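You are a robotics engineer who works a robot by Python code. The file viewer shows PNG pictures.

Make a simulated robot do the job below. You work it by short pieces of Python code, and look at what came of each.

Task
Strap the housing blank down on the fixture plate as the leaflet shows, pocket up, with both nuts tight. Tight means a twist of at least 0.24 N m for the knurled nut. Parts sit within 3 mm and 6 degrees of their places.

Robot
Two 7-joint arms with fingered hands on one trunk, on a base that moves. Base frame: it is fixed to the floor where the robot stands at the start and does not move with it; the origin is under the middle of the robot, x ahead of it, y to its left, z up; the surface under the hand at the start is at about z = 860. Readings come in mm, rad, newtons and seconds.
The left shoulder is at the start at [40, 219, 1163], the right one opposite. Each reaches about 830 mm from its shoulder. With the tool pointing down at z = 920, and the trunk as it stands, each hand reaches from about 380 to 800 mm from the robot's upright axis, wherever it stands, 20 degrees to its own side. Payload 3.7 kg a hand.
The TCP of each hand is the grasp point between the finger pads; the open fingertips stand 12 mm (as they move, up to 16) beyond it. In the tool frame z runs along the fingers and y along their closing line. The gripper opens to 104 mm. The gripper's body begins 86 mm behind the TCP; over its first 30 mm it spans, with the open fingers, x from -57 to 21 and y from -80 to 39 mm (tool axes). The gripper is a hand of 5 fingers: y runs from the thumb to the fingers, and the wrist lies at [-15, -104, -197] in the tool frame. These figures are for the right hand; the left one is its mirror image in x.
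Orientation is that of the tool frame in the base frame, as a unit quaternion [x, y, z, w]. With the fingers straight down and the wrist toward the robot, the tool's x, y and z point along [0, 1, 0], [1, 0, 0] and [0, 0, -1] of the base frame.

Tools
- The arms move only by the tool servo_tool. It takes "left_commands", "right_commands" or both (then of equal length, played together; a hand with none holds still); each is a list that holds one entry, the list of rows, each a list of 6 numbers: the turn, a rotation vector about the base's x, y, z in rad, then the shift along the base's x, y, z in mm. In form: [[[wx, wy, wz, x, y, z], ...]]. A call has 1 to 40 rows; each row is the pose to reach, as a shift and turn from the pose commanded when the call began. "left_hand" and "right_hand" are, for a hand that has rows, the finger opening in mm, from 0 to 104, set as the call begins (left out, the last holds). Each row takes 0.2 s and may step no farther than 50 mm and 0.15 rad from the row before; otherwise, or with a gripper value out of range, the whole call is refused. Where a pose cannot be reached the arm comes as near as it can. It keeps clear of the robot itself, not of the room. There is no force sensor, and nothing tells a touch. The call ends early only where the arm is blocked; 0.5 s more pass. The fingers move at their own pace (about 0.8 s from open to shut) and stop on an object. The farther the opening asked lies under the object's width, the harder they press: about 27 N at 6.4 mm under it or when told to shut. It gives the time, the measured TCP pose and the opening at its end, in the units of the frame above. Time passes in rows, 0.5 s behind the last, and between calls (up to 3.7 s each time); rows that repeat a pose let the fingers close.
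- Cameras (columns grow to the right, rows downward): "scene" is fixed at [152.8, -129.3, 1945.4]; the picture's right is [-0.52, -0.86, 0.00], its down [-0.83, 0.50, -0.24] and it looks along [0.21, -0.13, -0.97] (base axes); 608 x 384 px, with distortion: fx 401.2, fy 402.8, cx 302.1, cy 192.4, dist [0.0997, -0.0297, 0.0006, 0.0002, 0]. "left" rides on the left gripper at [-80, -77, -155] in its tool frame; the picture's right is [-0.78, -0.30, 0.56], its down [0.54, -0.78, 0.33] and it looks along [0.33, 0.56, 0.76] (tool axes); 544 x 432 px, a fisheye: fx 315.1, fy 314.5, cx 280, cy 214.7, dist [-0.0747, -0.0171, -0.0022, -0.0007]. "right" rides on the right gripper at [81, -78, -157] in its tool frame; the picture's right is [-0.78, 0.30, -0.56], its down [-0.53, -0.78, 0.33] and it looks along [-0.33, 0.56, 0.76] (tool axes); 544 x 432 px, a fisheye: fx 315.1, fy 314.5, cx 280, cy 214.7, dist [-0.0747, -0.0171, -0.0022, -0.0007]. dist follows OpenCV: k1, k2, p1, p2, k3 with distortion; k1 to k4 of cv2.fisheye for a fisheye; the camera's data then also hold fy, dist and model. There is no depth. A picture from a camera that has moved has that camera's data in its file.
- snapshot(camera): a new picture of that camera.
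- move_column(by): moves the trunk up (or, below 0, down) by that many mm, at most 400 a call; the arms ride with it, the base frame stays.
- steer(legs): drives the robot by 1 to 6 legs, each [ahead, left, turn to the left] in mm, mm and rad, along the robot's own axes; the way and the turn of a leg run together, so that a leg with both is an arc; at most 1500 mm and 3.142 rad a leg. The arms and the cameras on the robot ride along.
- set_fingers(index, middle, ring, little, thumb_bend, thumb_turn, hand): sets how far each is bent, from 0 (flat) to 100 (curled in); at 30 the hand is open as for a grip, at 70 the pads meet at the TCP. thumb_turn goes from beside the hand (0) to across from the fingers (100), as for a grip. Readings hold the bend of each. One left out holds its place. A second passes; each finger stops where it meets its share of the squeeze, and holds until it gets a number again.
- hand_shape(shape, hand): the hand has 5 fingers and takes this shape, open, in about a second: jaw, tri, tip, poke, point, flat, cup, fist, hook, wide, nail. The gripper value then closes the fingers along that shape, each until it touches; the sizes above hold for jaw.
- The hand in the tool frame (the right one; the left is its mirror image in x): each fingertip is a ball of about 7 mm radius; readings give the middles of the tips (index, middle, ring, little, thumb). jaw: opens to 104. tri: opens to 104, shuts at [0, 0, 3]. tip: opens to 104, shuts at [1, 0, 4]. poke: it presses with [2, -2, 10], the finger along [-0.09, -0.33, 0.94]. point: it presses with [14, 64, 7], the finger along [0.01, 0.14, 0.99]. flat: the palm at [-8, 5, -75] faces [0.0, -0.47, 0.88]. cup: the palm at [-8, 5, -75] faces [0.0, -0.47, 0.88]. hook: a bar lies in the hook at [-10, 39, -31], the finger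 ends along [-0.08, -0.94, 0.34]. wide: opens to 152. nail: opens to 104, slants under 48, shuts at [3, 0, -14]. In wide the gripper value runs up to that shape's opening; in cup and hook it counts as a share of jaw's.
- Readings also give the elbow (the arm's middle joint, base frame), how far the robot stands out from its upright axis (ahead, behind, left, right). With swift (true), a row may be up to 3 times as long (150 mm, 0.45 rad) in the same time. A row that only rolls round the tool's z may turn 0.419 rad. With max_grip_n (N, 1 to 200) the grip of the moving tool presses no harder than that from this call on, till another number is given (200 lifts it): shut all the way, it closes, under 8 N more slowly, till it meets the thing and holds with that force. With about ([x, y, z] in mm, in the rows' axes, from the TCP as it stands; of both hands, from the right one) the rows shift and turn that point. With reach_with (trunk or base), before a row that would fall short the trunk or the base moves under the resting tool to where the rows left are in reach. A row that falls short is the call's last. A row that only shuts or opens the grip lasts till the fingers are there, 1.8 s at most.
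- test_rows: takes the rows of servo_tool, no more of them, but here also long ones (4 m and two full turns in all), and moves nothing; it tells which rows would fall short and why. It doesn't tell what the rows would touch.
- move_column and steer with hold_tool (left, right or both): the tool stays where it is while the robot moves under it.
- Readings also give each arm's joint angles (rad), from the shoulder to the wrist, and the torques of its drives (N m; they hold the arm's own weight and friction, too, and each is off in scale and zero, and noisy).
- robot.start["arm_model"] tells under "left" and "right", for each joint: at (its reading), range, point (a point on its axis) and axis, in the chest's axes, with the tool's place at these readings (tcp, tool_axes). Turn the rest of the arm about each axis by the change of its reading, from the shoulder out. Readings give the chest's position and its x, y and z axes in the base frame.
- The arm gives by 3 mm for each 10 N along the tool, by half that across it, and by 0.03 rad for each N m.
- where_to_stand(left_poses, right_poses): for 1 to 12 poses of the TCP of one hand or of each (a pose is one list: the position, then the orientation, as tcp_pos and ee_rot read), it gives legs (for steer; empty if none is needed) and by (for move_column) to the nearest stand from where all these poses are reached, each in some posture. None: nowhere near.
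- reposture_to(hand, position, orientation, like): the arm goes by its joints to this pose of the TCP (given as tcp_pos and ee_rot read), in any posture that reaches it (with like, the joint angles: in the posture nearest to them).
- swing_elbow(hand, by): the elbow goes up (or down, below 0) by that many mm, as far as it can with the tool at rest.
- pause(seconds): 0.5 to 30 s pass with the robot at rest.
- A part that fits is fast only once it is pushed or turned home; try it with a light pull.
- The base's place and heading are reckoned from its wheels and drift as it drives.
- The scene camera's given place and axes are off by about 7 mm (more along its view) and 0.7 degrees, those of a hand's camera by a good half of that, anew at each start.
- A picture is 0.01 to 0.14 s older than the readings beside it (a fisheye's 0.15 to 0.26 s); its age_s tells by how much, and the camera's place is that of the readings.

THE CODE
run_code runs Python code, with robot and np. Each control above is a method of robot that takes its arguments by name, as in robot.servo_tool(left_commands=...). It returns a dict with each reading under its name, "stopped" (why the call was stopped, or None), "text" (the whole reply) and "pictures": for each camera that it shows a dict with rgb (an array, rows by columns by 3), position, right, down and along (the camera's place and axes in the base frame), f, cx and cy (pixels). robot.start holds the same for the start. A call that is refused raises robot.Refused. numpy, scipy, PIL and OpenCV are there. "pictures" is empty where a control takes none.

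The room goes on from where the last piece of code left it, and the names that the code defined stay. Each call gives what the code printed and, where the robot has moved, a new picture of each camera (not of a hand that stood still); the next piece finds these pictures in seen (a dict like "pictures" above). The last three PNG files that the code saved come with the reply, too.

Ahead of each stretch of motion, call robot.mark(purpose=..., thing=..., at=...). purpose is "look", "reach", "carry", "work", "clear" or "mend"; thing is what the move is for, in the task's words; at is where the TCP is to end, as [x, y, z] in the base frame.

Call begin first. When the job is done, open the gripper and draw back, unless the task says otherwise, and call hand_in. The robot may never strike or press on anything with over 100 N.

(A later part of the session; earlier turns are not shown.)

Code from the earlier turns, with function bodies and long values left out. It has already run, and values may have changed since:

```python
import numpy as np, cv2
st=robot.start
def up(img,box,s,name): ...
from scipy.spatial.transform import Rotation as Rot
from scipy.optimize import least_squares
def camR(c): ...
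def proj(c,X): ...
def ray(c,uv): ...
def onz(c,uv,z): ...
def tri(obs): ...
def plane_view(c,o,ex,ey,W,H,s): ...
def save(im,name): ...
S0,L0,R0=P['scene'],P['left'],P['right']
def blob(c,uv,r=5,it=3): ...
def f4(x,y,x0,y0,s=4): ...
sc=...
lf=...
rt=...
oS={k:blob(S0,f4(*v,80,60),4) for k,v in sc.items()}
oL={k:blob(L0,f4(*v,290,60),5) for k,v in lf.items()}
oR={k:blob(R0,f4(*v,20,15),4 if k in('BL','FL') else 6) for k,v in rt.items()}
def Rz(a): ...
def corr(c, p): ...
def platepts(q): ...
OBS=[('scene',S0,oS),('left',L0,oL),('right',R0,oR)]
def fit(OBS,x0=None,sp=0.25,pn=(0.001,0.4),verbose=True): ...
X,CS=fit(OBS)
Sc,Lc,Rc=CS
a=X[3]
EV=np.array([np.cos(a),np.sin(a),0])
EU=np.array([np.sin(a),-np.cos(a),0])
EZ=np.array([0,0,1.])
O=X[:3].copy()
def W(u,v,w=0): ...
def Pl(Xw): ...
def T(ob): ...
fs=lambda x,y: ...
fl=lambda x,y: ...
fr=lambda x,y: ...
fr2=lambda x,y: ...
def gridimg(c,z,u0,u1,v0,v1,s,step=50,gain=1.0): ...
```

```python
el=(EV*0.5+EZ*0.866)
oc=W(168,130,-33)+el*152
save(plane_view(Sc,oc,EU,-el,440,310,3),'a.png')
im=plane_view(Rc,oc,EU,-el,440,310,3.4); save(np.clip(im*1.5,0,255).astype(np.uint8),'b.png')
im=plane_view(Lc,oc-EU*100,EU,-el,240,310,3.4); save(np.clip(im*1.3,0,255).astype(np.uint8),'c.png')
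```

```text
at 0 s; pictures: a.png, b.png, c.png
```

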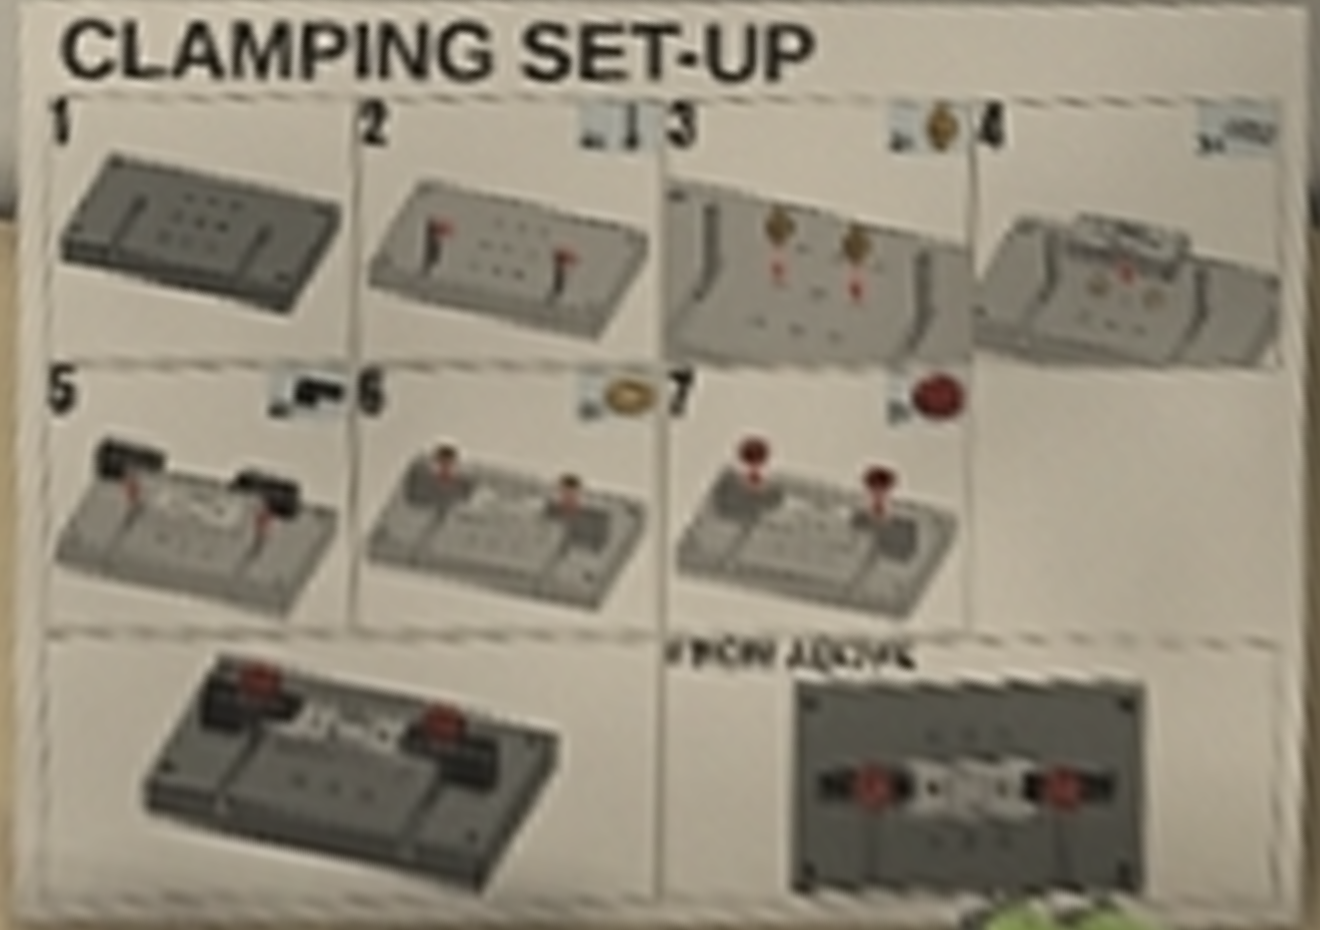

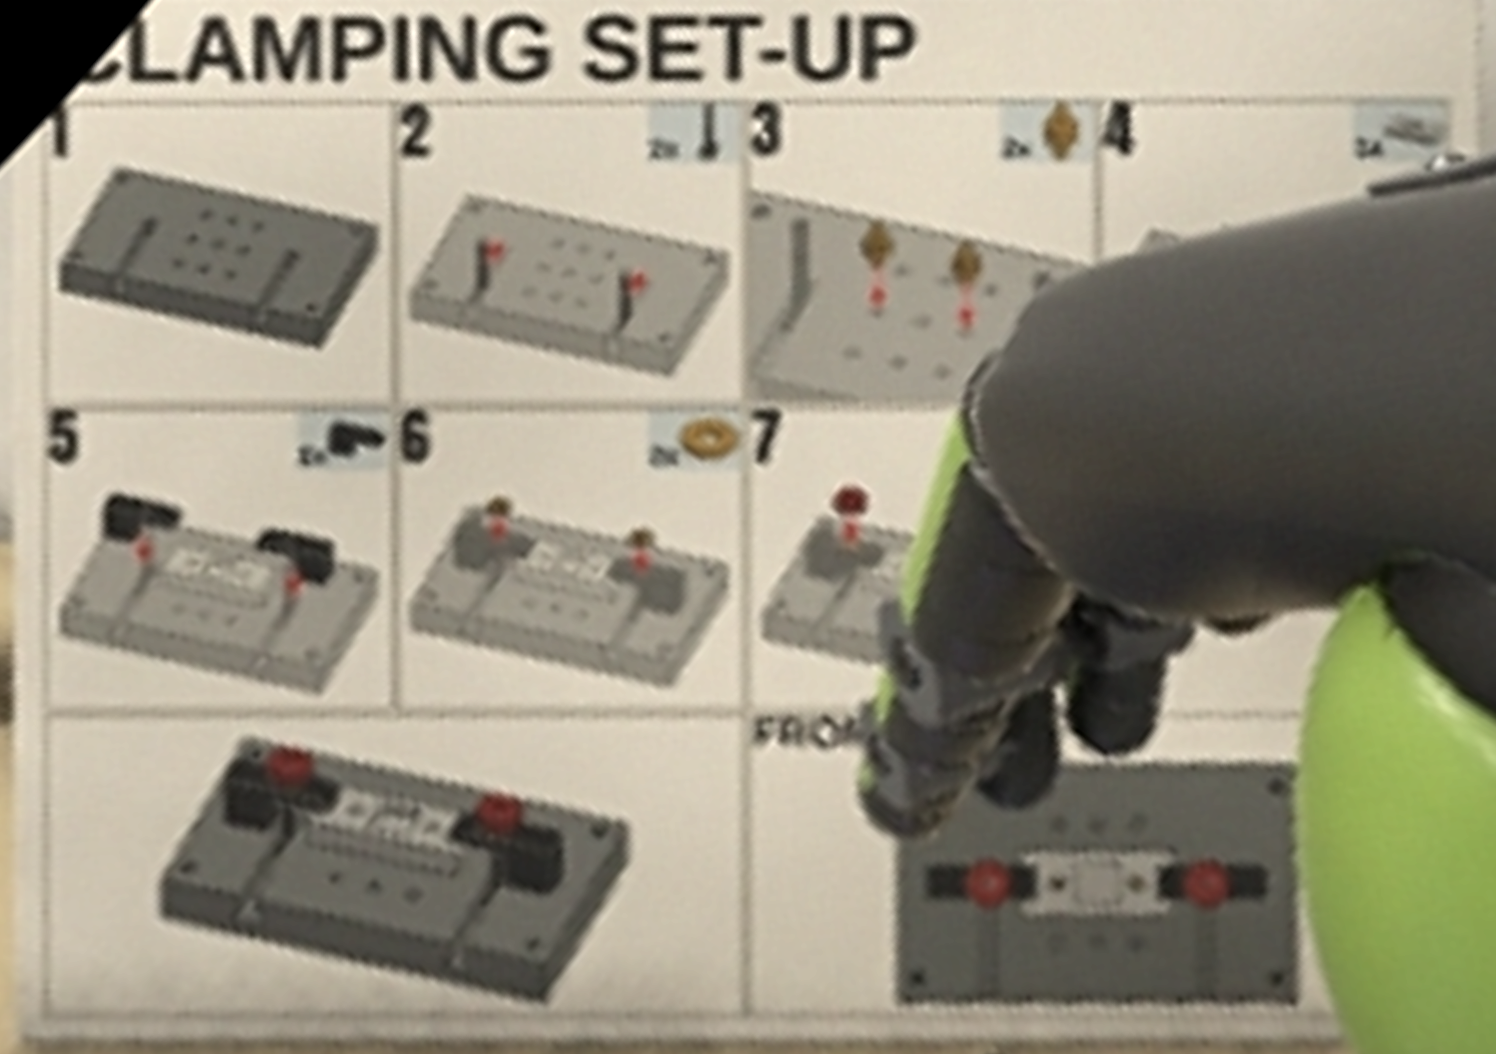

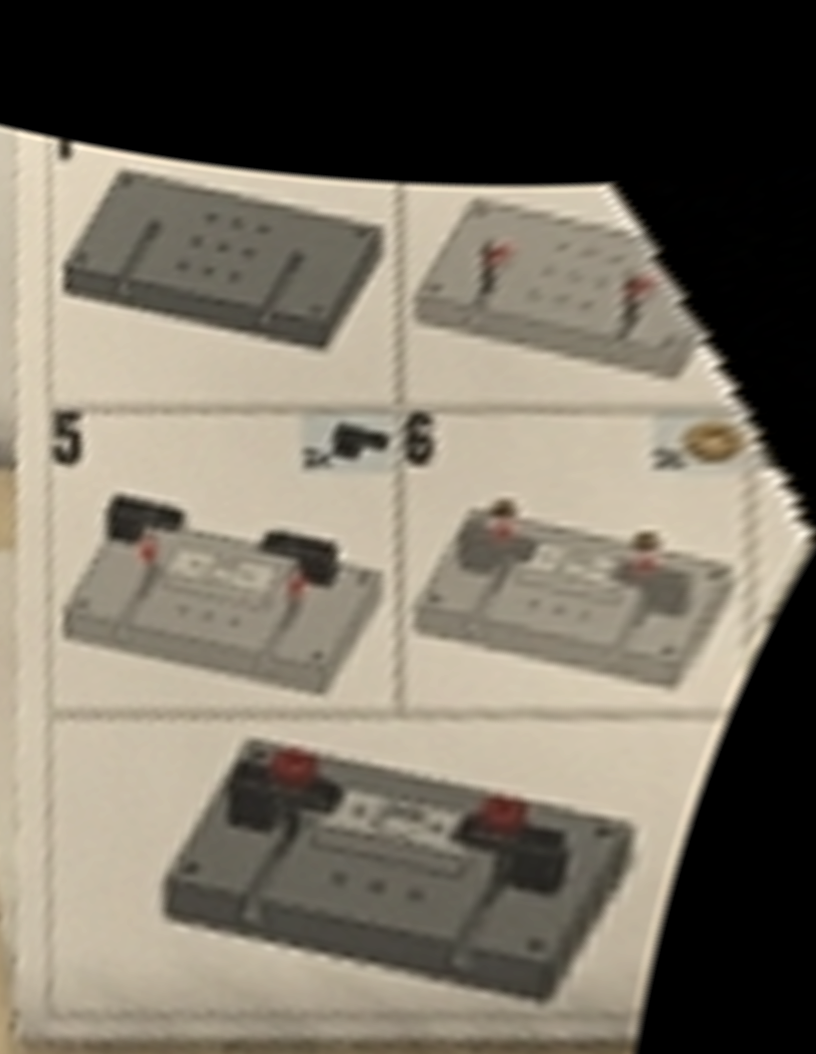

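```python
AM=st['arm_model']
def fk(h,q,ch=None):
    m=AM[h];R=np.eye(3);t=np.zeros(3);pts=[];axs=[]
    for i in range(7):
        p=R@np.array(m['point'][i])+t;ax=R@np.array(m['axis'][i]);ax/=np.linalg.norm(ax)
        pts.append(p);axs.append(ax)
        Ri=Rot.from_rotvec(ax*(q[i]-m['at'][i])).as_matrix()
        R=Ri@R;t=Ri@(t-p)+p
    tcp=R@np.array(m['tcp'])+t;Rt=R@np.array(m['tool_axes']).T
    cp=np.array(cur['chest position']) if ch is None else ch;Rc_=np.array(cur['chest axes']).T
    return Rc_@tcp+cp,Rc_@Rt,np.array(pts)@Rc_.T+cp,np.array(axs)@Rc_.T
cur=st
def ik(h,p,R,q0,it=60,ch=None):
    q=np.array(q0,float);rg=np.array(AM[h]['range']);lo,hi=rg[:,0]+0.04,rg[:,1]-0.04
    for k in range(it):
        t,Rt,pts,axs=fk(h,q,ch)
        e=np.r_[(p-t)/300,Rot.from_matrix(R@Rt.T).as_rotvec()]
        if np.linalg.norm(e)<1e-3:break
        J=np.vstack([np.cross(axs,t-pts).T/300,axs.T])
        free=np.ones(7)
        for j in range(3):
            Jf=J*free;dq=Jf.T@np.linalg.solve(Jf@Jf.T+1e-3*np.eye(6),e)
            bad=((q<=lo)&(dq<0))|((q>=hi)&(dq>0))
            if not bad.any():break
            free[bad]=0
        dq*=min(1,0.3/max(np.abs(dq).max(),1e-9))
        q=np.clip(q+dq,lo,hi)
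    return q,np.linalg.norm(e)
def Rtool(psi,pitch=0,roll=0):
    # psi deg: heading of tool y from plate's EV (ccw). pitch>0: wrist raised/fingers pointing back toward robot about tool x
    y=Rz(np.radians(psi))@EV;z=-EZ;x=np.cross(y,z)
    return np.c_[x,y,z]@Rot.from_euler('xy',[pitch,roll],degrees=True).as_matrix()
def yawrange(h,p,psi0=0,ch=None,**kw):
    q,e=ik(h,p,Rtool(psi0,**kw),cur[h+'_joint angles'],200,ch)
    if e>2e-3: return None,e
    out=[]
    for sg in(-1,1):
        qq=q;ps=psi0
        while abs(ps-psi0)<300:
            q2,e=ik(h,p,Rtool(ps+sg*10,**kw),qq,40,ch)
            if e>2e-3:break
            qq=q2;ps+=sg*10
        out.append(ps)
    return out,q
for nm,p in dict(boltL=W(-83,0,50),boltR=W(83,0,50),slotL=W(-83,-110,30),slotR=W(83,-110,30),b1=W(224,63,10),b2=W(161,-178,10),pin1=W(-333,-10,-10),pin2=W(-274,-10,-10),blank=W(-171,254,-25),sA=W(-234,120,0),sB=W(-125,-166,0),nL=W(-318,66,-25),nR=W(481,117,-25),w1=W(420,-35,-10),mid=W(0,0,10)).items():
    print(nm,'L',yawrange('left',p,-20),'R',yawrange('right',p,20))
```

```text
boltL L ([-100, 40], array([ 1.48, -0.03, -1.57,  1.45,  0.99, -1.12,  0.89])) R ([-100, 240], array([ 0.79,  0.72, -0.73,  2.15,  0.62, -1.71,  0.92]))
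boltR L (None, np.float64(0.3145888762055296)) R ([-90, 230], array([ 0.13,  1.11, -0.01,  2.26,  0.89, -1.43,  0.64]))
slotL L ([-160, 60], array([ 1.46,  0.08, -1.65,  1.92,  0.83, -1.27,  1.23])) R (None, np.float64(0.006080931404779117))
slotR L (None, np.float64(0.19689015743151067)) R (None, np.float64(0.12979518261861853))
b1 L (None, np.float64(1.1526951913869086)) R ([-140, 180], array([-0.05,  0.88,  0.45,  1.84,  0.96, -1.4 , -0.05]))
b2 L (None, np.float64(0.757801709516134)) R (None, np.float64(0.1848607904683759))
pin1 L ([-110, 130], array([ 1.34,  0.57, -1.54,  1.58,  1.14, -0.87,  0.4 ])) R (None, np.float64(0.6214470977637289))
pin2 L ([-120, 120], array([ 1.35,  0.46, -1.57,  1.62,  1.03, -0.92,  0.58])) R (None, np.float64(0.45750180771516935))
blank L (None, np.float64(0.30950724317274464)) R ([0, 30], array([ 1.23,  0.13, -0.77,  0.46,  0.6 , -0.94,  0.26]))
sA L ([-40, 40], array([ 1.38, -0.01, -1.49,  0.81,  1.3 , -0.86,  0.13])) R (None, np.float64(0.40351818473132334))
sB L ([-240, 80], array([ 1.39,  0.25, -1.72,  2.16,  0.69, -1.31,  1.33])) R (None, np.float64(0.0054830182608944815))
nL L ([-70, 80], array([ 1.34,  0.32, -1.54,  1.16,  1.27, -0.81,  0.19])) R (None, np.float64(0.6254497353186823))
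nR L (None, np.float64(2.339908723118911)) R ([-110, 20], array([ 0.56,  1.11,  0.32,  0.51,  1.14, -1.27, -1.08]))
w1 L (None, np.float64(2.1023269559848203)) R ([-230, 150], array([-0.23,  0.71,  1.14,  1.59,  1.05, -1.64, -0.73]))
mid L ([-80, -10], array([ 1.43, -0.28, -1.66,  1.23,  0.94, -1.06,  0.97])) R ([-80, 240], array([ 0.43,  0.92, -0.47,  2.22,  0.64, -1.5 ,  0.79]))
at 0 s; pictures: none, as the robot has not moved
```

```python
import time
def fastfk(h):
    m=AM[h];pts=np.array(m['point']);ax=np.array(m['axis']);ax/=np.linalg.norm(ax,axis=1)[:,None];at=np.array(m['at'])
    K=np.array([[[0,-a[2],a[1]],[a[2],0,-a[0]],[-a[1],a[0],0]] for a in ax]);K2=K@K
    tcp=np.array(m['tcp']);Rt=np.array(m['tool_axes']).T
    def f(Q):
        n=len(Q);R=np.tile(np.eye(3),(n,1,1));t=np.zeros((n,3));Ps=[];As=[]
        for i in range(7):
            Ps.append(R@pts[i]+t);As.append(R@ax[i])
            d=Q[:,i]-at[i];Ri=np.eye(3)+np.sin(d)[:,None,None]*K[i]+(1-np.cos(d))[:,None,None]*K2[i]
            t=t+np.einsum('nij,nj->ni',R,pts[i]-Ri@pts[i]);R=R@Ri
        return R@tcp+t,R@Rt,np.stack(Ps,1),np.stack(As,1)
    return f
FK={h:fastfk(h) for h in('left','right')}
def bik(h,Pc,Rc_,Q,it=60):
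    rg=np.array(AM[h]['range']);lo,hi=rg[:,0]+0.05,rg[:,1]-0.05;Q=Q.copy()
    for k in range(it):
        t,R,Ps,As=FK[h](Q)
        e=np.c_[(Pc-t)/300,Rot.from_matrix(Rc_@R.transpose(0,2,1)).as_rotvec()]
        J=np.concatenate([np.cross(As,t[:,None]-Ps)/300,As],2).transpose(0,2,1)
        free=np.ones_like(Q)
        for j in range(2):
            Jf=J*free[:,None,:];dq=np.einsum('nji,nj->ni',Jf,np.linalg.solve(Jf@Jf.transpose(0,2,1)+1e-3*np.eye(6),e[...,None])[...,0])
            free[((Q<=lo)&(dq<0))|((Q>=hi)&(dq>0))]=0
        dq*=np.minimum(1,0.3/np.maximum(np.abs(dq).max(1),1e-9))[:,None]
        Q=np.clip(Q+dq,lo,hi)
    return Q,np.linalg.norm(e,axis=1),Ps
seeds=np.array([[1.3,0.4,-1.5,1.6,1.0,-1.0,0.5],[0.4,0.9,-0.4,2.0,0.7,-1.5,0.7],[0.1,1.0,0.6,1.8,1.2,-1.6,-0.8],[0.8,0.9,-0.6,1.8,0.3,-1.5,2.0],[0.6,1.2,-0.5,1.6,0.5,-1.2,-1.8]])
PS=np.arange(-180,241,15)
def scan(h,uvw,base=None,zc=1162):
    if base is None: cp=np.array([1.8,-2.7,zc]);Rb=np.eye(3)
    else: cp=W(base[0],base[1]);cp[2]=zc;Rb=Rz(X[3]+np.radians(base[2]))
    Rs=np.array([Rb.T@Rtool(p) for p in PS for s in seeds]);Q=np.tile(seeds,(len(PS),1))
    Q,e,Ps=bik(h,Rb.T@(W(*uvw)-cp),Rs,Q,45)
    ok=(e<3e-3).reshape(len(PS),-1).any(1)
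    return ''.join(('#' if o else '.')+('|' if p%90==75 else '') for o,p in zip(ok,PS))
TG=dict(studL=(-83,0,50),studR=(83,0,50),slotL=(-83,-110,30),slotR=(83,-110,30),b1=(224,63,10),b2=(161,-178,10),pin1=(-333,-10,0),mr=(30,0,15),blank=(-171,254,-15),sA=(-234,120,0),sB=(-125,-166,0),nL=(-318,66,-20),nR=(481,117,-20),w1=(420,-35,0))
for base in(None,(-84,-503,0),(-30,-450,0)):
    print(base,'   -180   -90    0      90     180')
    for k,p in TG.items(): print('%6s'%k,scan('left',p,base),'   ',scan('right',p,base))
```

```text
None    -180   -90    0      90     180
 studL .....#|######|###...|......|.....     #####.|######|######|######|#####
 studR ......|......|......|......|.....     ####..|######|######|######|####.
 slotL .#####|######|#####.|......|.####     ######|#..###|#..###|######|#####
 slotR ......|.###..|......|......|.....     ######|..#...|....##|######|#####
    b1 ......|......|......|......|.....     #..###|######|######|######|#..##
    b2 ......|......|......|......|.....     #####.|......|.....#|######|#####
  pin1 .....#|######|######|####..|.....     ......|...###|######|####..|.....
    mr ......|..###.|......|......|.....     ####..|.#####|######|######|####.
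 blank ......|......|......|......|.....     ......|......|###...|......|.....
    sA ......|...###|####..|......|.....     ......|...###|######|##....|.....
    sB ######|######|######|..####|#####     ######|##..##|##...#|######|#####
    nL ......|..####|######|......|.....     ......|....##|######|##....|.....
    nR ......|......|......|......|.....     .....#|######|##....|......|.....
    w1 ......|......|......|......|.....     .#####|######|######|#####.|.####
(-84, -503, 0)    -180   -90    0      90     180
 studL .#####|######|######|###...|.####     ....##|######|######|######|....#
 studR .....#|######|##....|......|.....     ##..##|######|######|######|##..#
 slotL ######|######|######|#.####|#####     #####.|######|######|######|#####
 slotR ..####|######|##....|......|..###     #####.|.#####|######|######|#####
    b1 ......|......|......|......|.....     ...###|######|######|##....|...##
    b2 ...###|#####.|......|......|...##     #####.|.#....|...###|######|#####
  pin1 ######|######|######|###..#|#####     ......|......|..####|......|.....
    mr ....##|######|####..|......|....#     ###.##|######|######|######|###.#
 blank ......|......|......|......|.....     ......|......|......|......|.....
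    sA ......|######|######|#.....|.....     ......|......|.###..|......|.....
    sB ######|######|####..|######|#####     ######|..####|######|######|#####
    nL ....##|######|######|####..|....#     ......|......|......|......|.....
    nR ......|......|......|......|.....     ......|.#####|#.....|......|.....
    w1 ......|......|......|......|.....     ######|######|######|#.....|#####
(-30, -450, 0)    -180   -90    0      90     180
 studL ######|######|######|##.###|#####     ##....|######|######|######|##...
 studR ..####|######|####..|......|..###     ####.#|######|######|######|####.
 slotL ######|######|####.#|######|#####     ######|..####|######|######|#####
 slotR ######|######|####..|....##|#####     ######|..###.|...###|######|#####
    b1 ......|..##..|......|......|.....     #..###|######|######|######|#..##
    b2 .#####|######|......|......|.####     ######|#.....|.....#|######|#####
  pin1 ######|######|######|##..##|#####     ......|......|......|......|.....
    mr ######|######|######|#.....|#####     ####.#|######|######|######|####.
 blank ......|...###|####..|......|.....     ......|......|......|......|.....
    sA ....##|######|######|####..|....#     ......|......|.####.|......|.....
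    sB ######|##....|.....#|######|#####     #####.|...###|######|######|#####
    nL ######|######|######|####..|#####     ......|......|......|......|.....
    nR ......|......|......|......|.....     ....##|######|####..|......|....#
    w1 ......|......|......|......|.....     #..###|######|######|######|#..##
at 0 s; pictures: none, as the robot has not moved
```

```python
up(S0['rgb'],(90,230,480,384),4,'a.png')
up(L0['rgb'],(330,330,544,432),6,'b.png')
for base in((-60,-455,0),(-50,-460,0),(-70,-465,-4)):
    print(base,'   -180   -90    0      90     180')
    for k,p in TG.items(): print('%6s'%k,scan('left',p,base),'   ',scan('right',p,base))
print([ (k,Pl(np.array([*p,0.]))) for k,p in dict(o=(0,0)).items()])
for uv in[(228,345),(240,305),(262,288),(285,281),(305,284),(325,296),(340,312)]:
    print(uv,[np.round(onz(Sc,uv,z)[:2]) for z in(150,250,350)])
```

```text
(-60, -455, 0)    -180   -90    0      90     180
 studL ######|######|######|##.###|#####     ###..#|######|######|######|###..
 studR ...###|######|###...|......|...##     ####.#|######|######|######|####.
 slotL ######|######|######|.#####|#####     ######|..####|######|######|#####
 slotR ######|######|###...|......|#####     ######|..###.|...###|######|#####
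    b1 ......|......|......|......|.....     #..###|######|######|######|#..##
    b2 ..####|#####.|......|......|..###     ######|#.....|.....#|######|#####
  pin1 ######|######|######|##..##|#####     ......|......|...###|#.....|.....
    mr .#####|######|#####.|......|.####     ####.#|######|######|######|####.
 blank ......|....##|###...|......|.....     ......|......|......|......|.....
    sA ....##|######|######|###...|....#     ......|......|######|......|.....
    sB ######|##....|..#..#|######|#####     ######|#..###|######|######|#####
    nL ######|######|######|####..|#####     ......|......|......|......|.....
    nR ......|......|......|......|.....     .....#|######|###...|......|.....
    w1 ......|......|......|......|.....     ..####|######|######|######|..###
(-50, -460, 0)    -180   -90    0      90     180
 studL ######|######|######|##.###|#####     ###..#|######|######|######|###..
 studR ...###|######|####..|......|...##     ####.#|######|######|######|####.
 slotL ######|######|######|.#####|#####     ######|..####|######|######|#####
 slotR ######|######|###...|.....#|#####     ######|..###.|...###|######|#####
    b1 ......|......|......|......|.....     #.####|######|######|######|#.###
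    b2 ..####|######|......|......|..###     ######|#.....|.....#|######|#####
  pin1 ######|######|######|##..##|#####     ......|......|....##|......|.....
    mr .#####|######|######|......|.####     ####.#|######|######|######|####.
 blank ......|....##|###...|......|.....     ......|......|......|......|.....
    sA .....#|######|######|###...|.....     ......|......|.####.|......|.....
    sB ######|##....|..##.#|######|#####     ######|#..###|######|######|#####
    nL ######|######|######|#####.|#####     ......|......|......|......|.....
    nR ......|......|......|......|.....     .....#|######|###...|......|.....
    w1 ......|......|......|......|.....     ..####|######|######|######|..###
(-70, -465, -4)    -180   -90    0      90     180
 studL ######|######|######|##.###|#####     #....#|######|######|######|#....
 studR ..####|######|####..|......|..###     ###.##|######|######|######|###.#
 slotL ######|######|####.#|.#####|#####     ######|.#####|######|######|#####
 slotR ######|######|###...|.....#|#####     #####.|.#####|.#####|######|#####
    b1 ......|......|......|......|.....     .#####|######|######|####..|.####
    b2 ..####|######|......|......|..###     ######|......|....##|######|#####
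  pin1 ######|######|######|##..##|#####     ......|......|....#.|......|.....
    mr .#####|######|######|......|.####     ###.##|######|######|######|###.#
 blank ......|...###|###...|......|.....     ......|......|......|......|.....
    sA ....##|######|######|###...|....#     ......|......|.####.|......|.....
    sB ######|##....|..#..#|######|#####     ######|#..###|######|######|#####
    nL ######|######|######|###...|#####     ......|......|......|......|.....
    nR ......|......|......|......|.....     ......|######|##....|......|.....
    w1 ......|......|......|......|.....     .#####|######|######|#####.|.####
[('o', array([ -84.09, -503.22, -882.52]))]
(228, 345) [array([139., 230.]), array([140., 210.]), array([141., 190.])]
(240, 305) [array([253., 113.]), array([247., 100.]), array([242.,  87.])]
(262, 288) [array([266.,  -1.]), array([259.,  -8.]), array([253., -15.])]
(285, 281) [array([ 240., -102.]), array([ 235., -103.]), array([ 230., -105.])]
(305, 284) [array([ 184., -171.]), array([ 182., -168.]), array([ 180., -166.])]
(325, 296) [array([  97., -220.]), array([ 100., -215.]), array([ 103., -210.])]
(340, 312) [array([   9., -241.]), array([  17., -235.]), array([  25., -228.])]
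at 0 s; pictures: a.png, b.png
```

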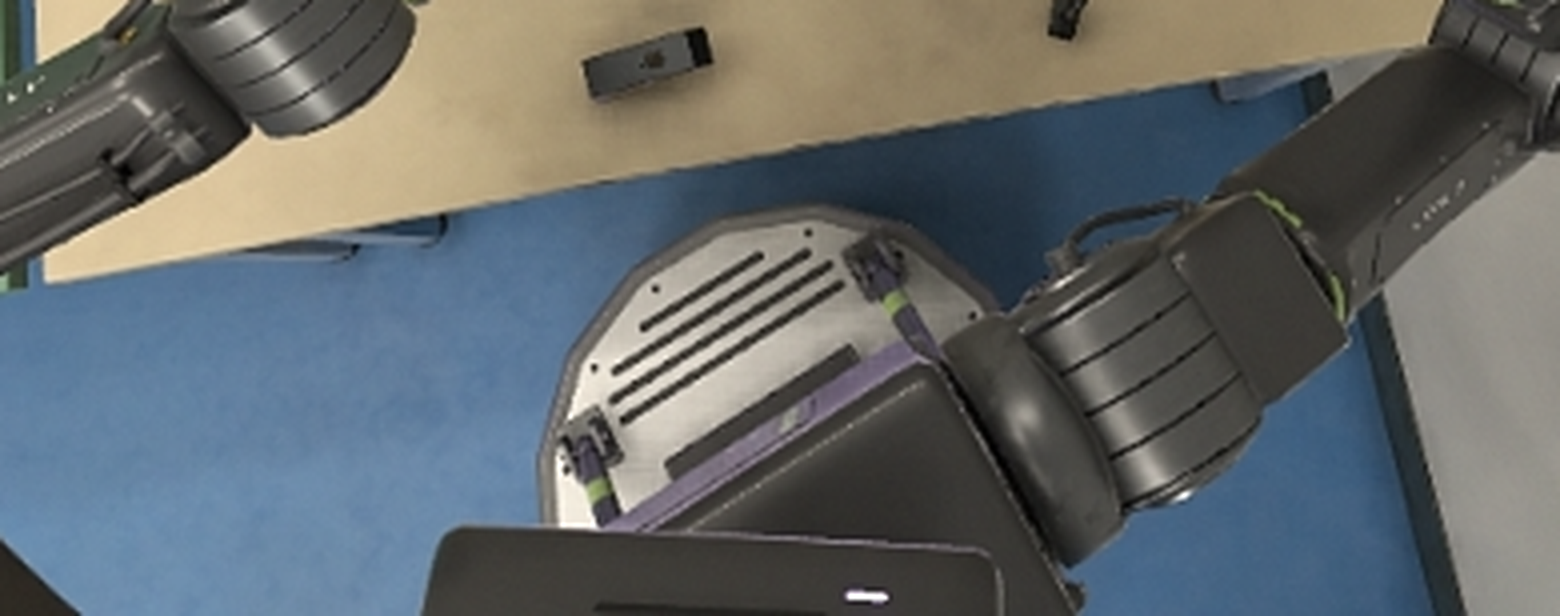

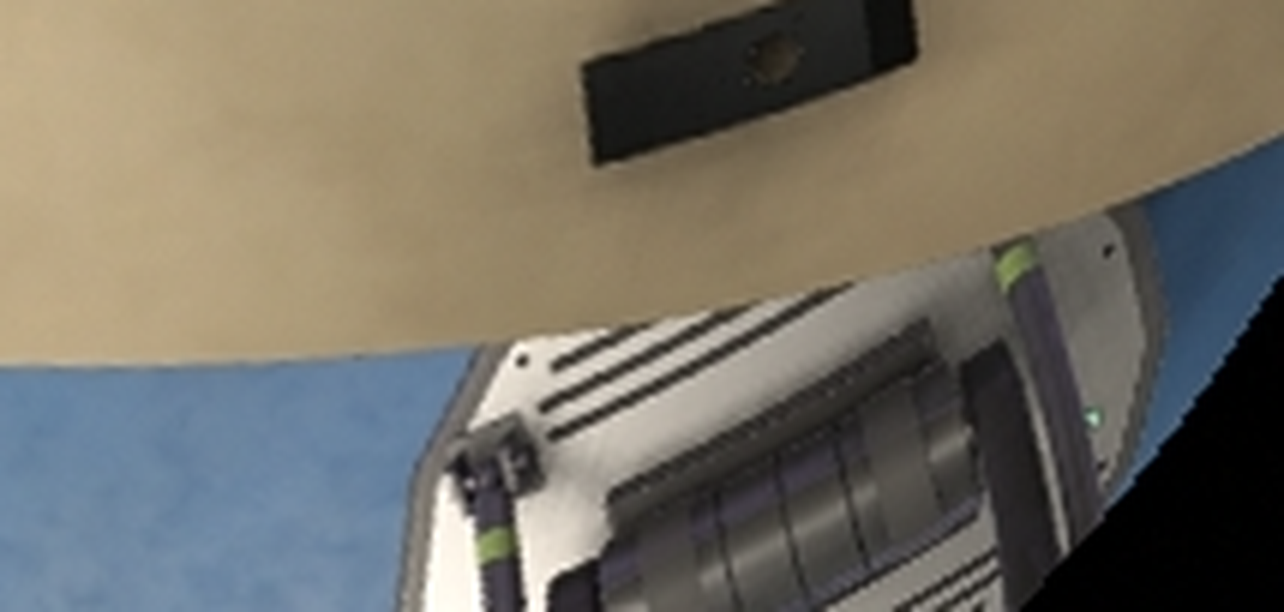

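```python
for xy in[(1302,85),(1385,400),(1432,610)]:
    print('skirting foot',Pl(onz(Sc,f4(*xy,90,230),0)))
for xy in[(1325,75),(1462,610)]:
    print('skirting top',[Pl(onz(Sc,f4(*xy,90,230),z)) for z in(60,100)])
up(S0['rgb'],(400,0,608,200),5,'a.png')
for uv in[(446,48),(460,22),(472,2)]:
    print([Pl(onz(Sc,uv,z)) for z in(700,800,900)])
```

```text
skirting foot [ 561.31 -201.01 -882.52]
skirting foot [ 565.34 -559.13 -882.52]
skirting foot [ 557.77 -773.24 -882.52]
skirting top [array([ 572.53, -197.61, -822.52]), array([ 560.06, -200.13, -782.52])]
skirting top [array([ 571.09, -763.85, -822.52]), array([ 558.65, -754.43, -782.52])]
[array([ 621.77,  424.89, -182.52]), array([570.82, 365.86, -82.52]), array([519.87, 306.83,  17.48])]
[array([ 693.21,  514.58, -182.52]), array([636.58, 448.41, -82.52]), array([579.95, 382.24,  17.48])]
[array([ 753.33,  584.05, -182.52]), array([691.92, 512.36, -82.52]), array([630.51, 440.66,  17.48])]
at 0 s; pictures: a.png
```

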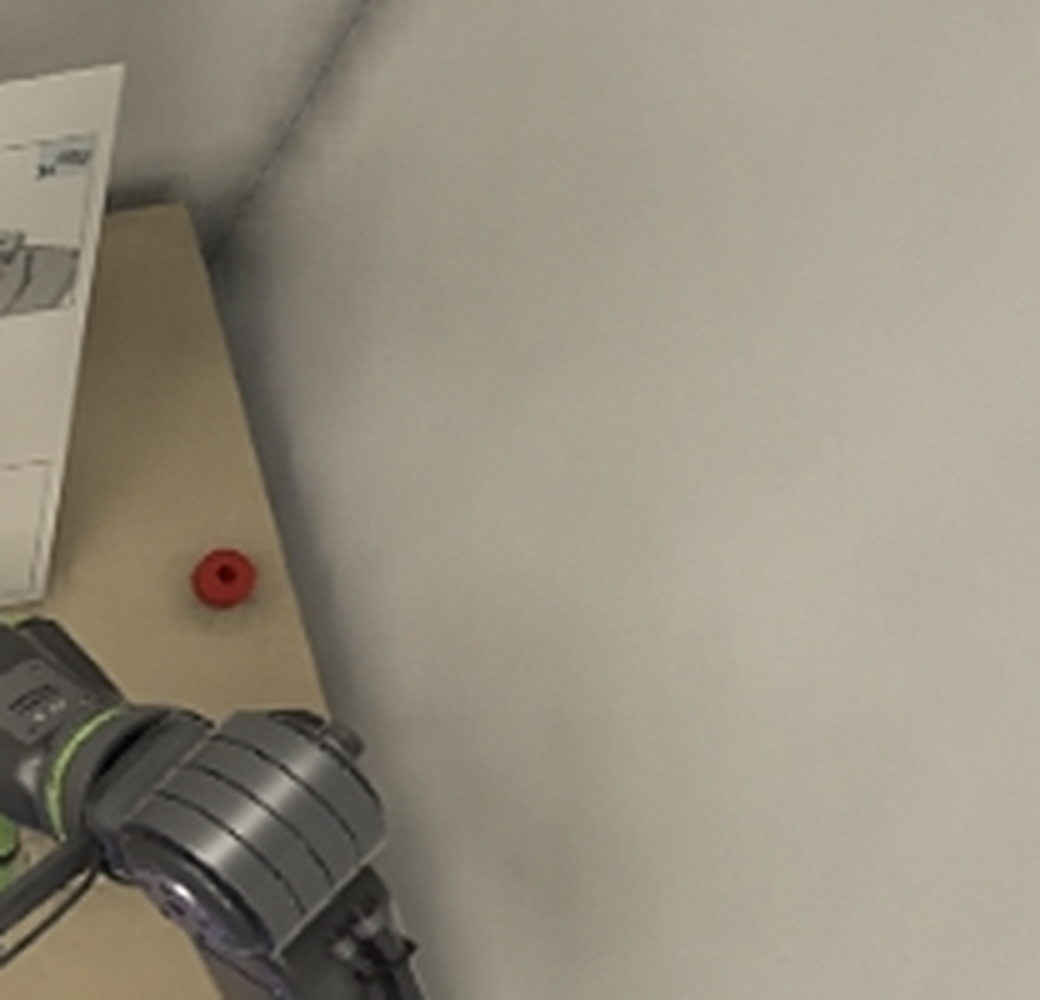

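```python
tgt=W(-62,-452)[:2];b=st['robot x, y, heading'];th=X[3]-b[2]
d=Rz(-b[2]-th/2)[:2,:2]@(tgt-np.array(b[:2]))/np.sinc(th/2/np.pi)
print(tgt,d,th)
robot.mark(purpose='reach',thing='fixture plate and its parts',at=[float(x) for x in st['right_tcp_pos']])
r=robot.steer(legs=[[float(d[0]),float(d[1]),float(th)]],hold_tool='both')
print(r['text']);cur=r
```

```text
[ 39.94 -38.95] [ 44.27 -32.23] -0.3697491424072791
time_s: 3.8
left_tcp_pos: [425.2, -17.9, 1168.3]
left_ee_rot: [0.709, 0.705, 0.0, -0.001]
left_finger_gap: 103.7
left_shape: jaw
left_bend: [30.0, 30.0, 30.0, 30.0, 30.0, 97.0]
left_fingertips: [[-5.2, 57.7, 2.8], [11.6, 58.1, 4.3], [28.1, 60.1, -0.1], [42.7, 57.1, -19.4], [0.1, -59.2, 1.8]]
left_joint angles: [2.065, 0.75, -1.267, 2.241, 1.623, -2.014, 1.778]
left_joint torques: [7.47, -1.79, 3.87, -2.18, -0.44, -0.39, -0.02]
left_elbow: [428.5, 261.5, 1287.3]
right_tcp_pos: [306.8, -439.3, 1100.0]
right_ee_rot: [0.71, 0.704, 0.0, -0.001]
right_finger_gap: 103.8
right_shape: jaw
right_bend: [30.0, 30.0, 30.0, 30.0, 30.0, 97.0]
right_fingertips: [[6.1, 58.1, 2.7], [-10.8, 59.3, 3.7], [-27.9, 58.7, -1.1], [-43.2, 56.9, -18.8], [0.4, -58.2, 2.7]]
right_joint angles: [-0.173, 1.927, 0.497, 2.201, 1.765, -1.016, 0.468]
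right_joint torques: [8.73, 8.58, 6.74, -4.64, -0.15, 0.64, -0.06]
right_elbow: [-76.2, -546.8, 1282.1]
trunk travel left (down, up): [-402.0, 70.0]
robot x, y, heading: [38.6, -41.3, -0.372]
stands out: [473.0, 343.0, 491.0, 591.0]
chest position: [38.3, -40.2, 1164.3]
chest axes: [[0.9316, -0.3634, -0.0008], [0.3634, 0.9316, 0.0007], [0.0005, -0.001, 1.0]]
at 4 s; pictures: scene
```

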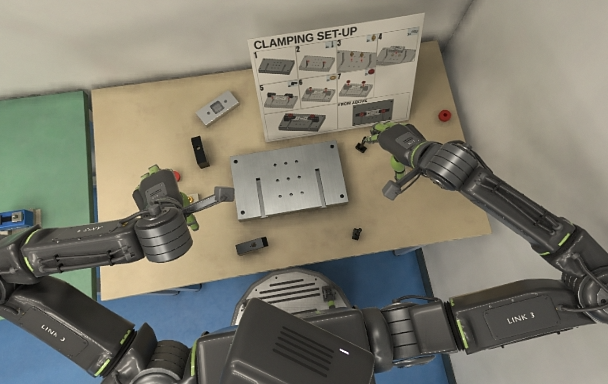

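```python
def snap(n):
    r=robot.snapshot(camera=n); return r['pictures'][n],r
L1,r_=snap('left');R1,r_=snap('right')
print(r_['text'][:300]); print(L1['position'],R1['position'],L0['position'],R0['position'])
def autoobs(c,nm,ks=None,show=None):
    i={'scene':9,'left':15,'right':21}[nm];cc=corr(c,X[i:i+6]);pts=platepts(X[:9]);o={}
    for k,p in pts.items():
        if ks is not None and k not in ks: continue
        uv=proj(cc,p);rad=(5.5 if k.isupper() else 4.3)
        rr=max(np.linalg.norm(proj(cc,p+rad*e)-uv) for e in(EU,EV,(EU+EV)*.707,(EU-EV)*.707))
        H,Wd=c['rgb'].shape[:2]
        if not(rr+6<uv[0]<Wd-rr-6 and rr+6<uv[1]<H-rr-6):continue
        try: b=blob(c,uv,int(np.ceil(rr+2.5)),5)
        except Exception: continue
        if np.all(np.isfinite(b)) and np.linalg.norm(b-uv)<9:o[k]=b
    return o
oL1=autoobs(L1,'left');oR1=autoobs(R1,'right')
print({k:oL1[k]-oL[k] for k in oL if k in oL1});print({k:oR1[k]-oR[k] for k in oR1})
def g(im,gam=1.8): return np.clip(255*(im/255.)**(1/gam),0,255).astype(np.uint8)
up(g(R1['rgb']),(220,225,285,280),14,'a.png');up(g(R1['rgb']),(60,305,125,360),14,'b.png');up(g(R1['rgb']),(75,215,140,290),14,'c.png')
```

```text
taken
[ 350.4  -97.1 1323.6] [ 228.8 -358.9 1257. ] [ 350.9  -96.9 1323.3] [ 228.7 -357.3 1257.3]
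{'bl': array([-1.87,  0.24]), 'bc': array([-1.77,  0.07]), 'br': array([-1.78, -0.07]), 'ml': array([-1.79,  0.22]), 'mc': array([-1.73,  0.11]), 'mr': array([-1.42, -0.03]), 'fl': array([-1.34,  0.32]), 'fc': array([-1.44,  0.15]), 'BL': array([-2.02,  0.66]), 'FL': array([-1.43,  0.66])}
{'bl': array([-1.34, -1.73]), 'bc': array([-1.39, -1.87]), 'br': array([-1.45, -2.27]), 'ml': array([-1.42, -1.65]), 'mc': array([-1.41, -1.67]), 'mr': array([-1.32, -1.95]), 'fl': array([-1.25, -1.43]), 'fc': array([-1.1 , -1.84]), 'fr': array([-1.04, -1.77]), 'BL': array([-1.74, -1.3 ]), 'BR': array([-1.15, -2.71]), 'FL': array([-1.15, -0.78]), 'FR': array([-0.8 , -2.24])}
at 4 s; pictures: a.png, b.png, c.png
```

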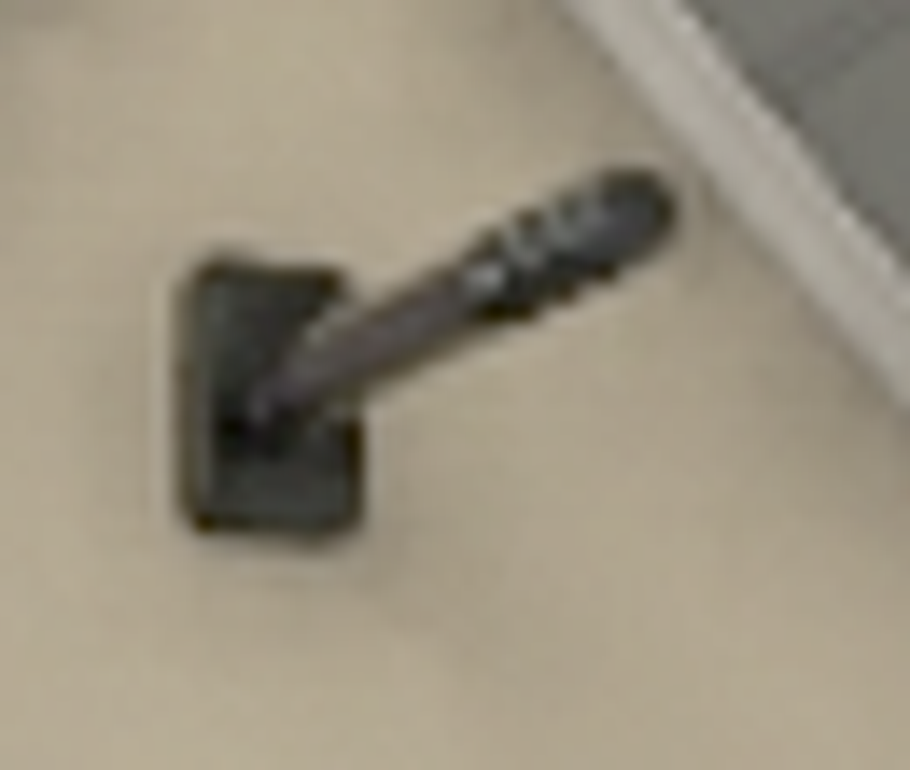

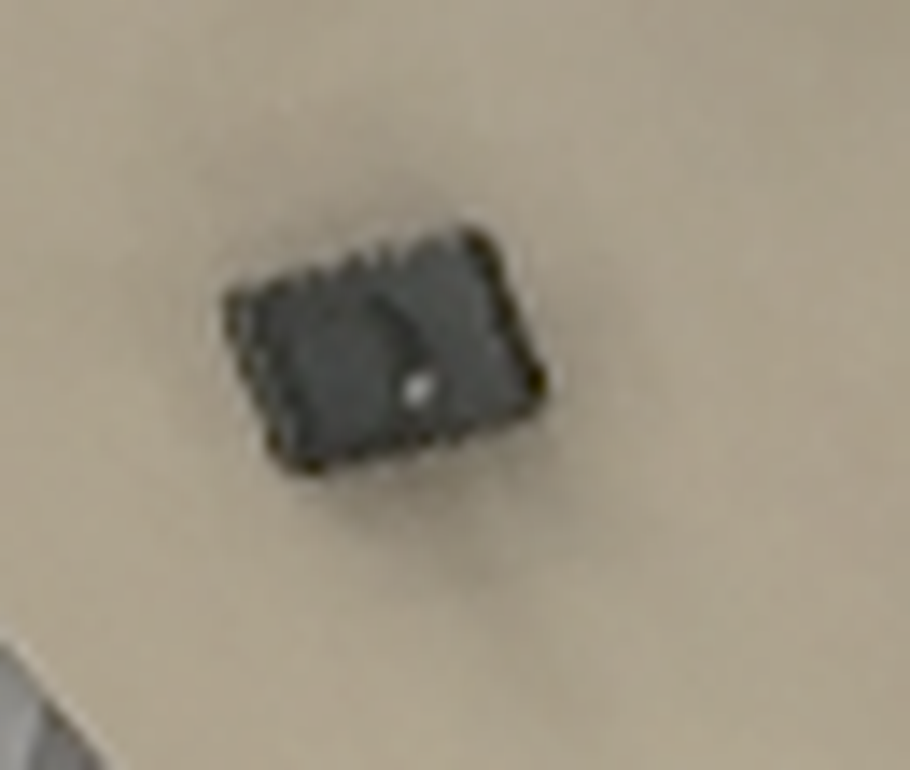

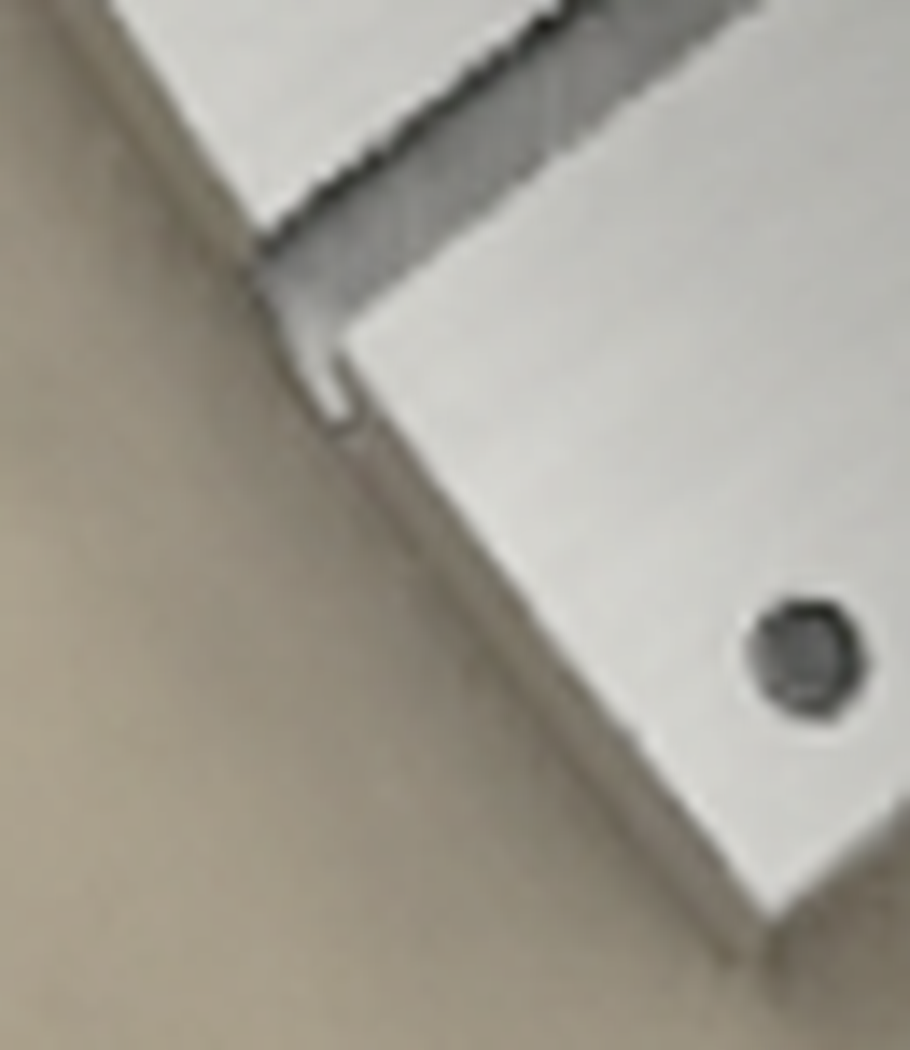

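```python
def fit(OBS,x0=None,sp=0.15,pn=(0.002,0.4),verbose=True):
    n=len(OBS);B=30
    def cams(x):
        C={'scene':x[9:15],'left':x[15:21],'right':x[21:27]};out=[]
        for i,(nm,c,o) in enumerate(OBS):
            c2=dict(c);e=x[B+6*i:B+6*i+6]
            if nm!='scene':
                # reading noise about the TCP, base axes
                tp=c.get('tcp');Rn=Rot.from_rotvec(e[:3]).as_matrix()
                c2['position']=tp+Rn@(np.asarray(c['position'])-tp)+e[3:]
                for k in('right','down','along'):c2[k]=Rn@c[k]
            if c.get('pre') or nm=='scene':
                Rd=Rz(x[29]);c2['position']=Rd@np.asarray(c2['position'])+np.r_[x[27:29],0]
                for k in('right','down','along'):c2[k]=Rd@c2[k]
            out.append(corr(c2,C[nm]))
        return out
    def res(x):
        pts=platepts(x[:9]);r=[]
        for cc,(nm,c,o) in zip(cams(x),OBS):
            ks=list(o)
            if ks:r.append(((proj(cc,np.array([pts[k] for k in ks]))-np.array([o[k] for k in ks]))/sp).ravel())
        r+= [x[9:12]/0.008,x[12:15]/np.array([4,4,7]),x[15:18]/0.005,x[18:21]/2.5,x[21:24]/0.005,x[24:27]/2.5,x[27:29]/4,x[29:30]/0.01]
        for i in range(n): r+=[x[B+6*i:B+3+6*i]/pn[0],x[B+3+6*i:B+6+6*i]/pn[1]]
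        return np.concatenate(r)
    xi=np.zeros(B+6*n);xi[:len(x0)]=x0[:len(xi)]
    s=least_squares(res,xi,x_scale='jac',loss='soft_l1',f_scale=2)
    sd=np.sqrt(np.diag(np.linalg.inv(s.jac.T@s.jac)))
    if verbose:
        print('plate',s.x[:9],round(np.degrees(s.x[3]),2),'sd',sd[:5],'drift',s.x[27:29],round(np.degrees(s.x[29]),2))
        for nm,i in(('scene',9),('left',15),('right',21)): print(nm,np.degrees(s.x[i:i+3]),s.x[i+3:i+6],'sd',np.degrees(sd[i:i+3]),sd[i+3:i+6])
        print('rms px',round(np.sqrt(np.mean(s.fun[:-21-6*n]**2))*sp,3),'last noise',np.degrees(s.x[-6:-3]),s.x[-3:])
    return s.x,cams(s.x)
def refit(**k):
    global X,CS,O,EU,EV
    X,CS=fit(OBS,X,**k);a=X[3];EV=np.array([np.cos(a),np.sin(a),0]);EU=np.array([np.sin(a),-np.cos(a),0]);O=X[:3].copy()
L0['pre']=R0['pre']=True
L0['tcp']=np.array(st['left_tcp_pos']);R0['tcp']=np.array(st['right_tcp_pos']);L1['tcp']=np.array(cur['left_tcp_pos']);R1['tcp']=np.array(cur['right_tcp_pos'])
OBS+=[('left',L1,oL1),('right',R1,oR1)];X=X[:27]
refit()
def meas(h,r=None):
    r=r or cur; return np.array(r[h+'_tcp_pos'],float),Rot.from_quat(r[h+'_ee_rot']).as_matrix()
def angles(R):
    y=R[:,1];x=R[:,0]
    best=least_squares(lambda a:Rot.from_matrix(Rtool(*a)@R.T).as_rotvec(),[np.degrees(np.arctan2(-y@EU,y@EV)),0,0]).x
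    return best
CMD={h:meas(h) for h in('left','right')}
PSI={h:angles(CMD[h][1])[0] for h in CMD}
def cmdvec(h):
    a=angles(CMD[h][1]);a[0]+=360*np.round((PSI[h]-a[0])/360);return np.r_[Pl(CMD[h][0]),a]
def path(h,wps,v=42,wr=0.135,blend=30,acc=0.45):
    # wps: (u,v,w,psi[,pitch,roll]) or dict(p=..., v=mm/row)
    P_=[cmdvec(h)];V=[]
    for wp in wps:
        vv=v
        if isinstance(wp,dict):vv=wp.get('v',v);wp=wp['p']
        P_.append(np.r_[wp,np.zeros(6-len(wp))]);V.append(vv)
    P_=np.array(P_);pts=[P_[0]];vs=[];n=len(V)
    Ls=[max(np.linalg.norm((P_[i+1]-P_[i])[:3]),1e-6) for i in range(n)]
    for i in range(n):
        f=min(blend/Ls[i],0.45) if i<n-1 else 0
        a=pts[-1];b=P_[i+1]-(P_[i+1]-P_[i])*f
        for t in np.linspace(0,1,81)[1:]:pts.append(a+(b-a)*t);vs.append(V[i])
        if i<n-1:
            c=P_[i+1]+(P_[i+2]-P_[i+1])*min(blend/Ls[i+1],0.45)
            for t in np.linspace(0,1,31)[1:]:pts.append((1-t)**2*b+2*t*(1-t)*P_[i+1]+t*t*c);vs.append(V[i]*(1-t)+V[i+1]*t)
    pts=np.array(pts);d=np.diff(pts,axis=0)
    dl=np.linalg.norm(d[:,:3],axis=1);da=np.radians(np.linalg.norm(d[:,3:],axis=1))
    ds=np.maximum(np.maximum(dl/np.array(vs),da/wr),1e-9);s=np.r_[0,np.cumsum(ds)];S=s[-1]
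    ta=min(1/acc,np.sqrt(S/acc));vm=acc*ta;Tt=S/vm+ta;N=max(1,int(np.ceil(Tt-0.2)))
    t=np.arange(1,N+1)/N*Tt
    ss=np.where(t<ta,0.5*acc*t*t,np.where(t>Tt-ta,S-0.5*acc*(Tt-t)**2,0.5*acc*ta*ta+vm*(t-ta)))
    return np.array([np.interp(ss,s,pts[:,k]) for k in range(6)]).T
def torows(h,pp):
    p0,R0_=CMD[h]
    return [[float(x) for x in np.r_[Rot.from_matrix(Rtool(*p[3:])@R0_.T).as_rotvec(),W(*p[:3])-p0]] for p in pp]
def status(h):
    p,R=meas(h);a=angles(R);a[0]+=360*np.round((PSI[h]-a[0])/360)
    print(h,'at',Pl(p),a,'err',Pl(p)-Pl(CMD[h][0]),np.degrees(Rot.from_matrix(R@CMD[h][1].T).as_rotvec()@np.c_[EU,EV,EZ]),'gap',cur[h+'_finger_gap'],'elbow',np.round(Pl(cur[h+'_elbow'])),'q',cur[h+'_joint angles'])
def test(**pp):
    r=robot.test_rows(**{h+'_commands':[torows(h,p)] for h,p in pp.items()});print(r['text'])
PIC={}
def run(left=None,right=None,lh=None,rh=None,**kw):
    global cur
    pp={h:np.array(p) for h,p in(('left',left),('right',right)) if p is not None}
    N=max(len(p) for p in pp.values());args={}
    for h in pp:
        pp[h]=np.vstack([pp[h]]+[pp[h][-1:]]*(N-len(pp[h])));args[h+'_commands']=[torows(h,pp[h])]
    if lh is not None:args['left_hand']=lh
    if rh is not None:args['right_hand']=rh
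    r=robot.servo_tool(**args,**kw);cur=r
    for h in pp:CMD[h]=(W(*pp[h][-1,:3]),Rtool(*pp[h][-1,3:]));PSI[h]=pp[h][-1,3]
    print('t',r['time_s'],'rows',N,'stopped',r['stopped'])
    extra=[l for l in r['text'].split('\n') if not l.startswith(('time_s','left_','right_','trunk','robot x','stands','chest'))]
    if extra:print(extra)
    for h in pp:status(h)
    return r
def pic(h):
    c,r=snap(h);c=dict(c)
    if h!='scene':c['tcp'],c['Rt']=meas(h);c['tips']=np.array(cur[h+'_fingertips'])
    c['name']=h;PIC[h]=c;return c
def mark(purpose,thing,uvw): robot.mark(purpose=purpose,thing=thing,at=[float(x) for x in W(*uvw[:3])])
status('left');status('right')
for ps in(75,85,95):
    test(right=path('right',[(161,-178,100,ps),(161,-178,5,ps),(161,-178,30,ps),(83,-115,30,ps+18),(83,0,30,ps+18)]))
```

```text
plate [ 440.03 -257.61  882.73   -0.36   30.56   45.91  137.71   73.58    0.05] -20.8 sd [3.07 2.28 5.73 0.   0.36] drift [-0.59 -0.17] 0.18
scene [-0.26 -0.18  0.47] [ -0.96   0.51 -12.61] sd [0.2  0.2  0.22] [3.5  3.54 7.96]
left [-0.01 -0.53  0.06] [ 2.7   0.8  -3.74] sd [0.2  0.22 0.2 ] [2.52 2.04 2.46]
right [ 0.01  0.23 -0.35] [-1.58 -3.52  2.95] sd [0.15 0.15 0.18] [2.11 2.75 2.39]
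rms px 0.08 last noise [ 0.06 -0.02  0.02] [0.02 0.2  0.04]
left at [-218.82  -98.98  285.57] [20.47  0.08  0.08] err [0. 0. 0.] [0. 0. 0.] gap 103.7 elbow [-481. -195.  405.] q [2.065, 0.75, -1.267, 2.241, 1.623, -2.014, 1.778]
right at [217.16 -60.04 217.27] [20.31  0.08  0.08] err [0. 0. 0.] [0. 0. 0.] gap 103.8 elbow [ 454. -380.  399.] q [-0.173, 1.927, 0.497, 2.201, 1.765, -1.016, 0.468]
every row is in reach
right fingertips at the last pose, as now bent (base frame): [[421.0, -278.0, 910.0], [438.0, -282.0, 909.0], [454.0, -287.0, 913.0], [468.0, -293.0, 932.0], [392.0, -391.0, 911.0]]
every row is in reach
right fingertips at the last pose, as now bent (base frame): [[411.0, -276.0, 910.0], [428.0, -278.0, 909.0], [445.0, -280.0, 913.0], [460.0, -284.0, 932.0], [402.0, -393.0, 911.0]]
right hand would fall short: row 19 (row 19: joint 1, 2 at its end (1 is at the shoulder); short by 8.0 mm and 0.0 rad; another posture of the arm reaches the last pose; with reach_with the robot looks for a place from which the rows are in reach)
right fingertips at the last pose, as now bent (base frame): [[401.0, -277.0, 910.0], [418.0, -275.0, 909.0], [435.0, -275.0, 913.0], [450.0, -276.0, 932.0], [412.0, -394.0, 911.0]]
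at 4 s; pictures: scene
```

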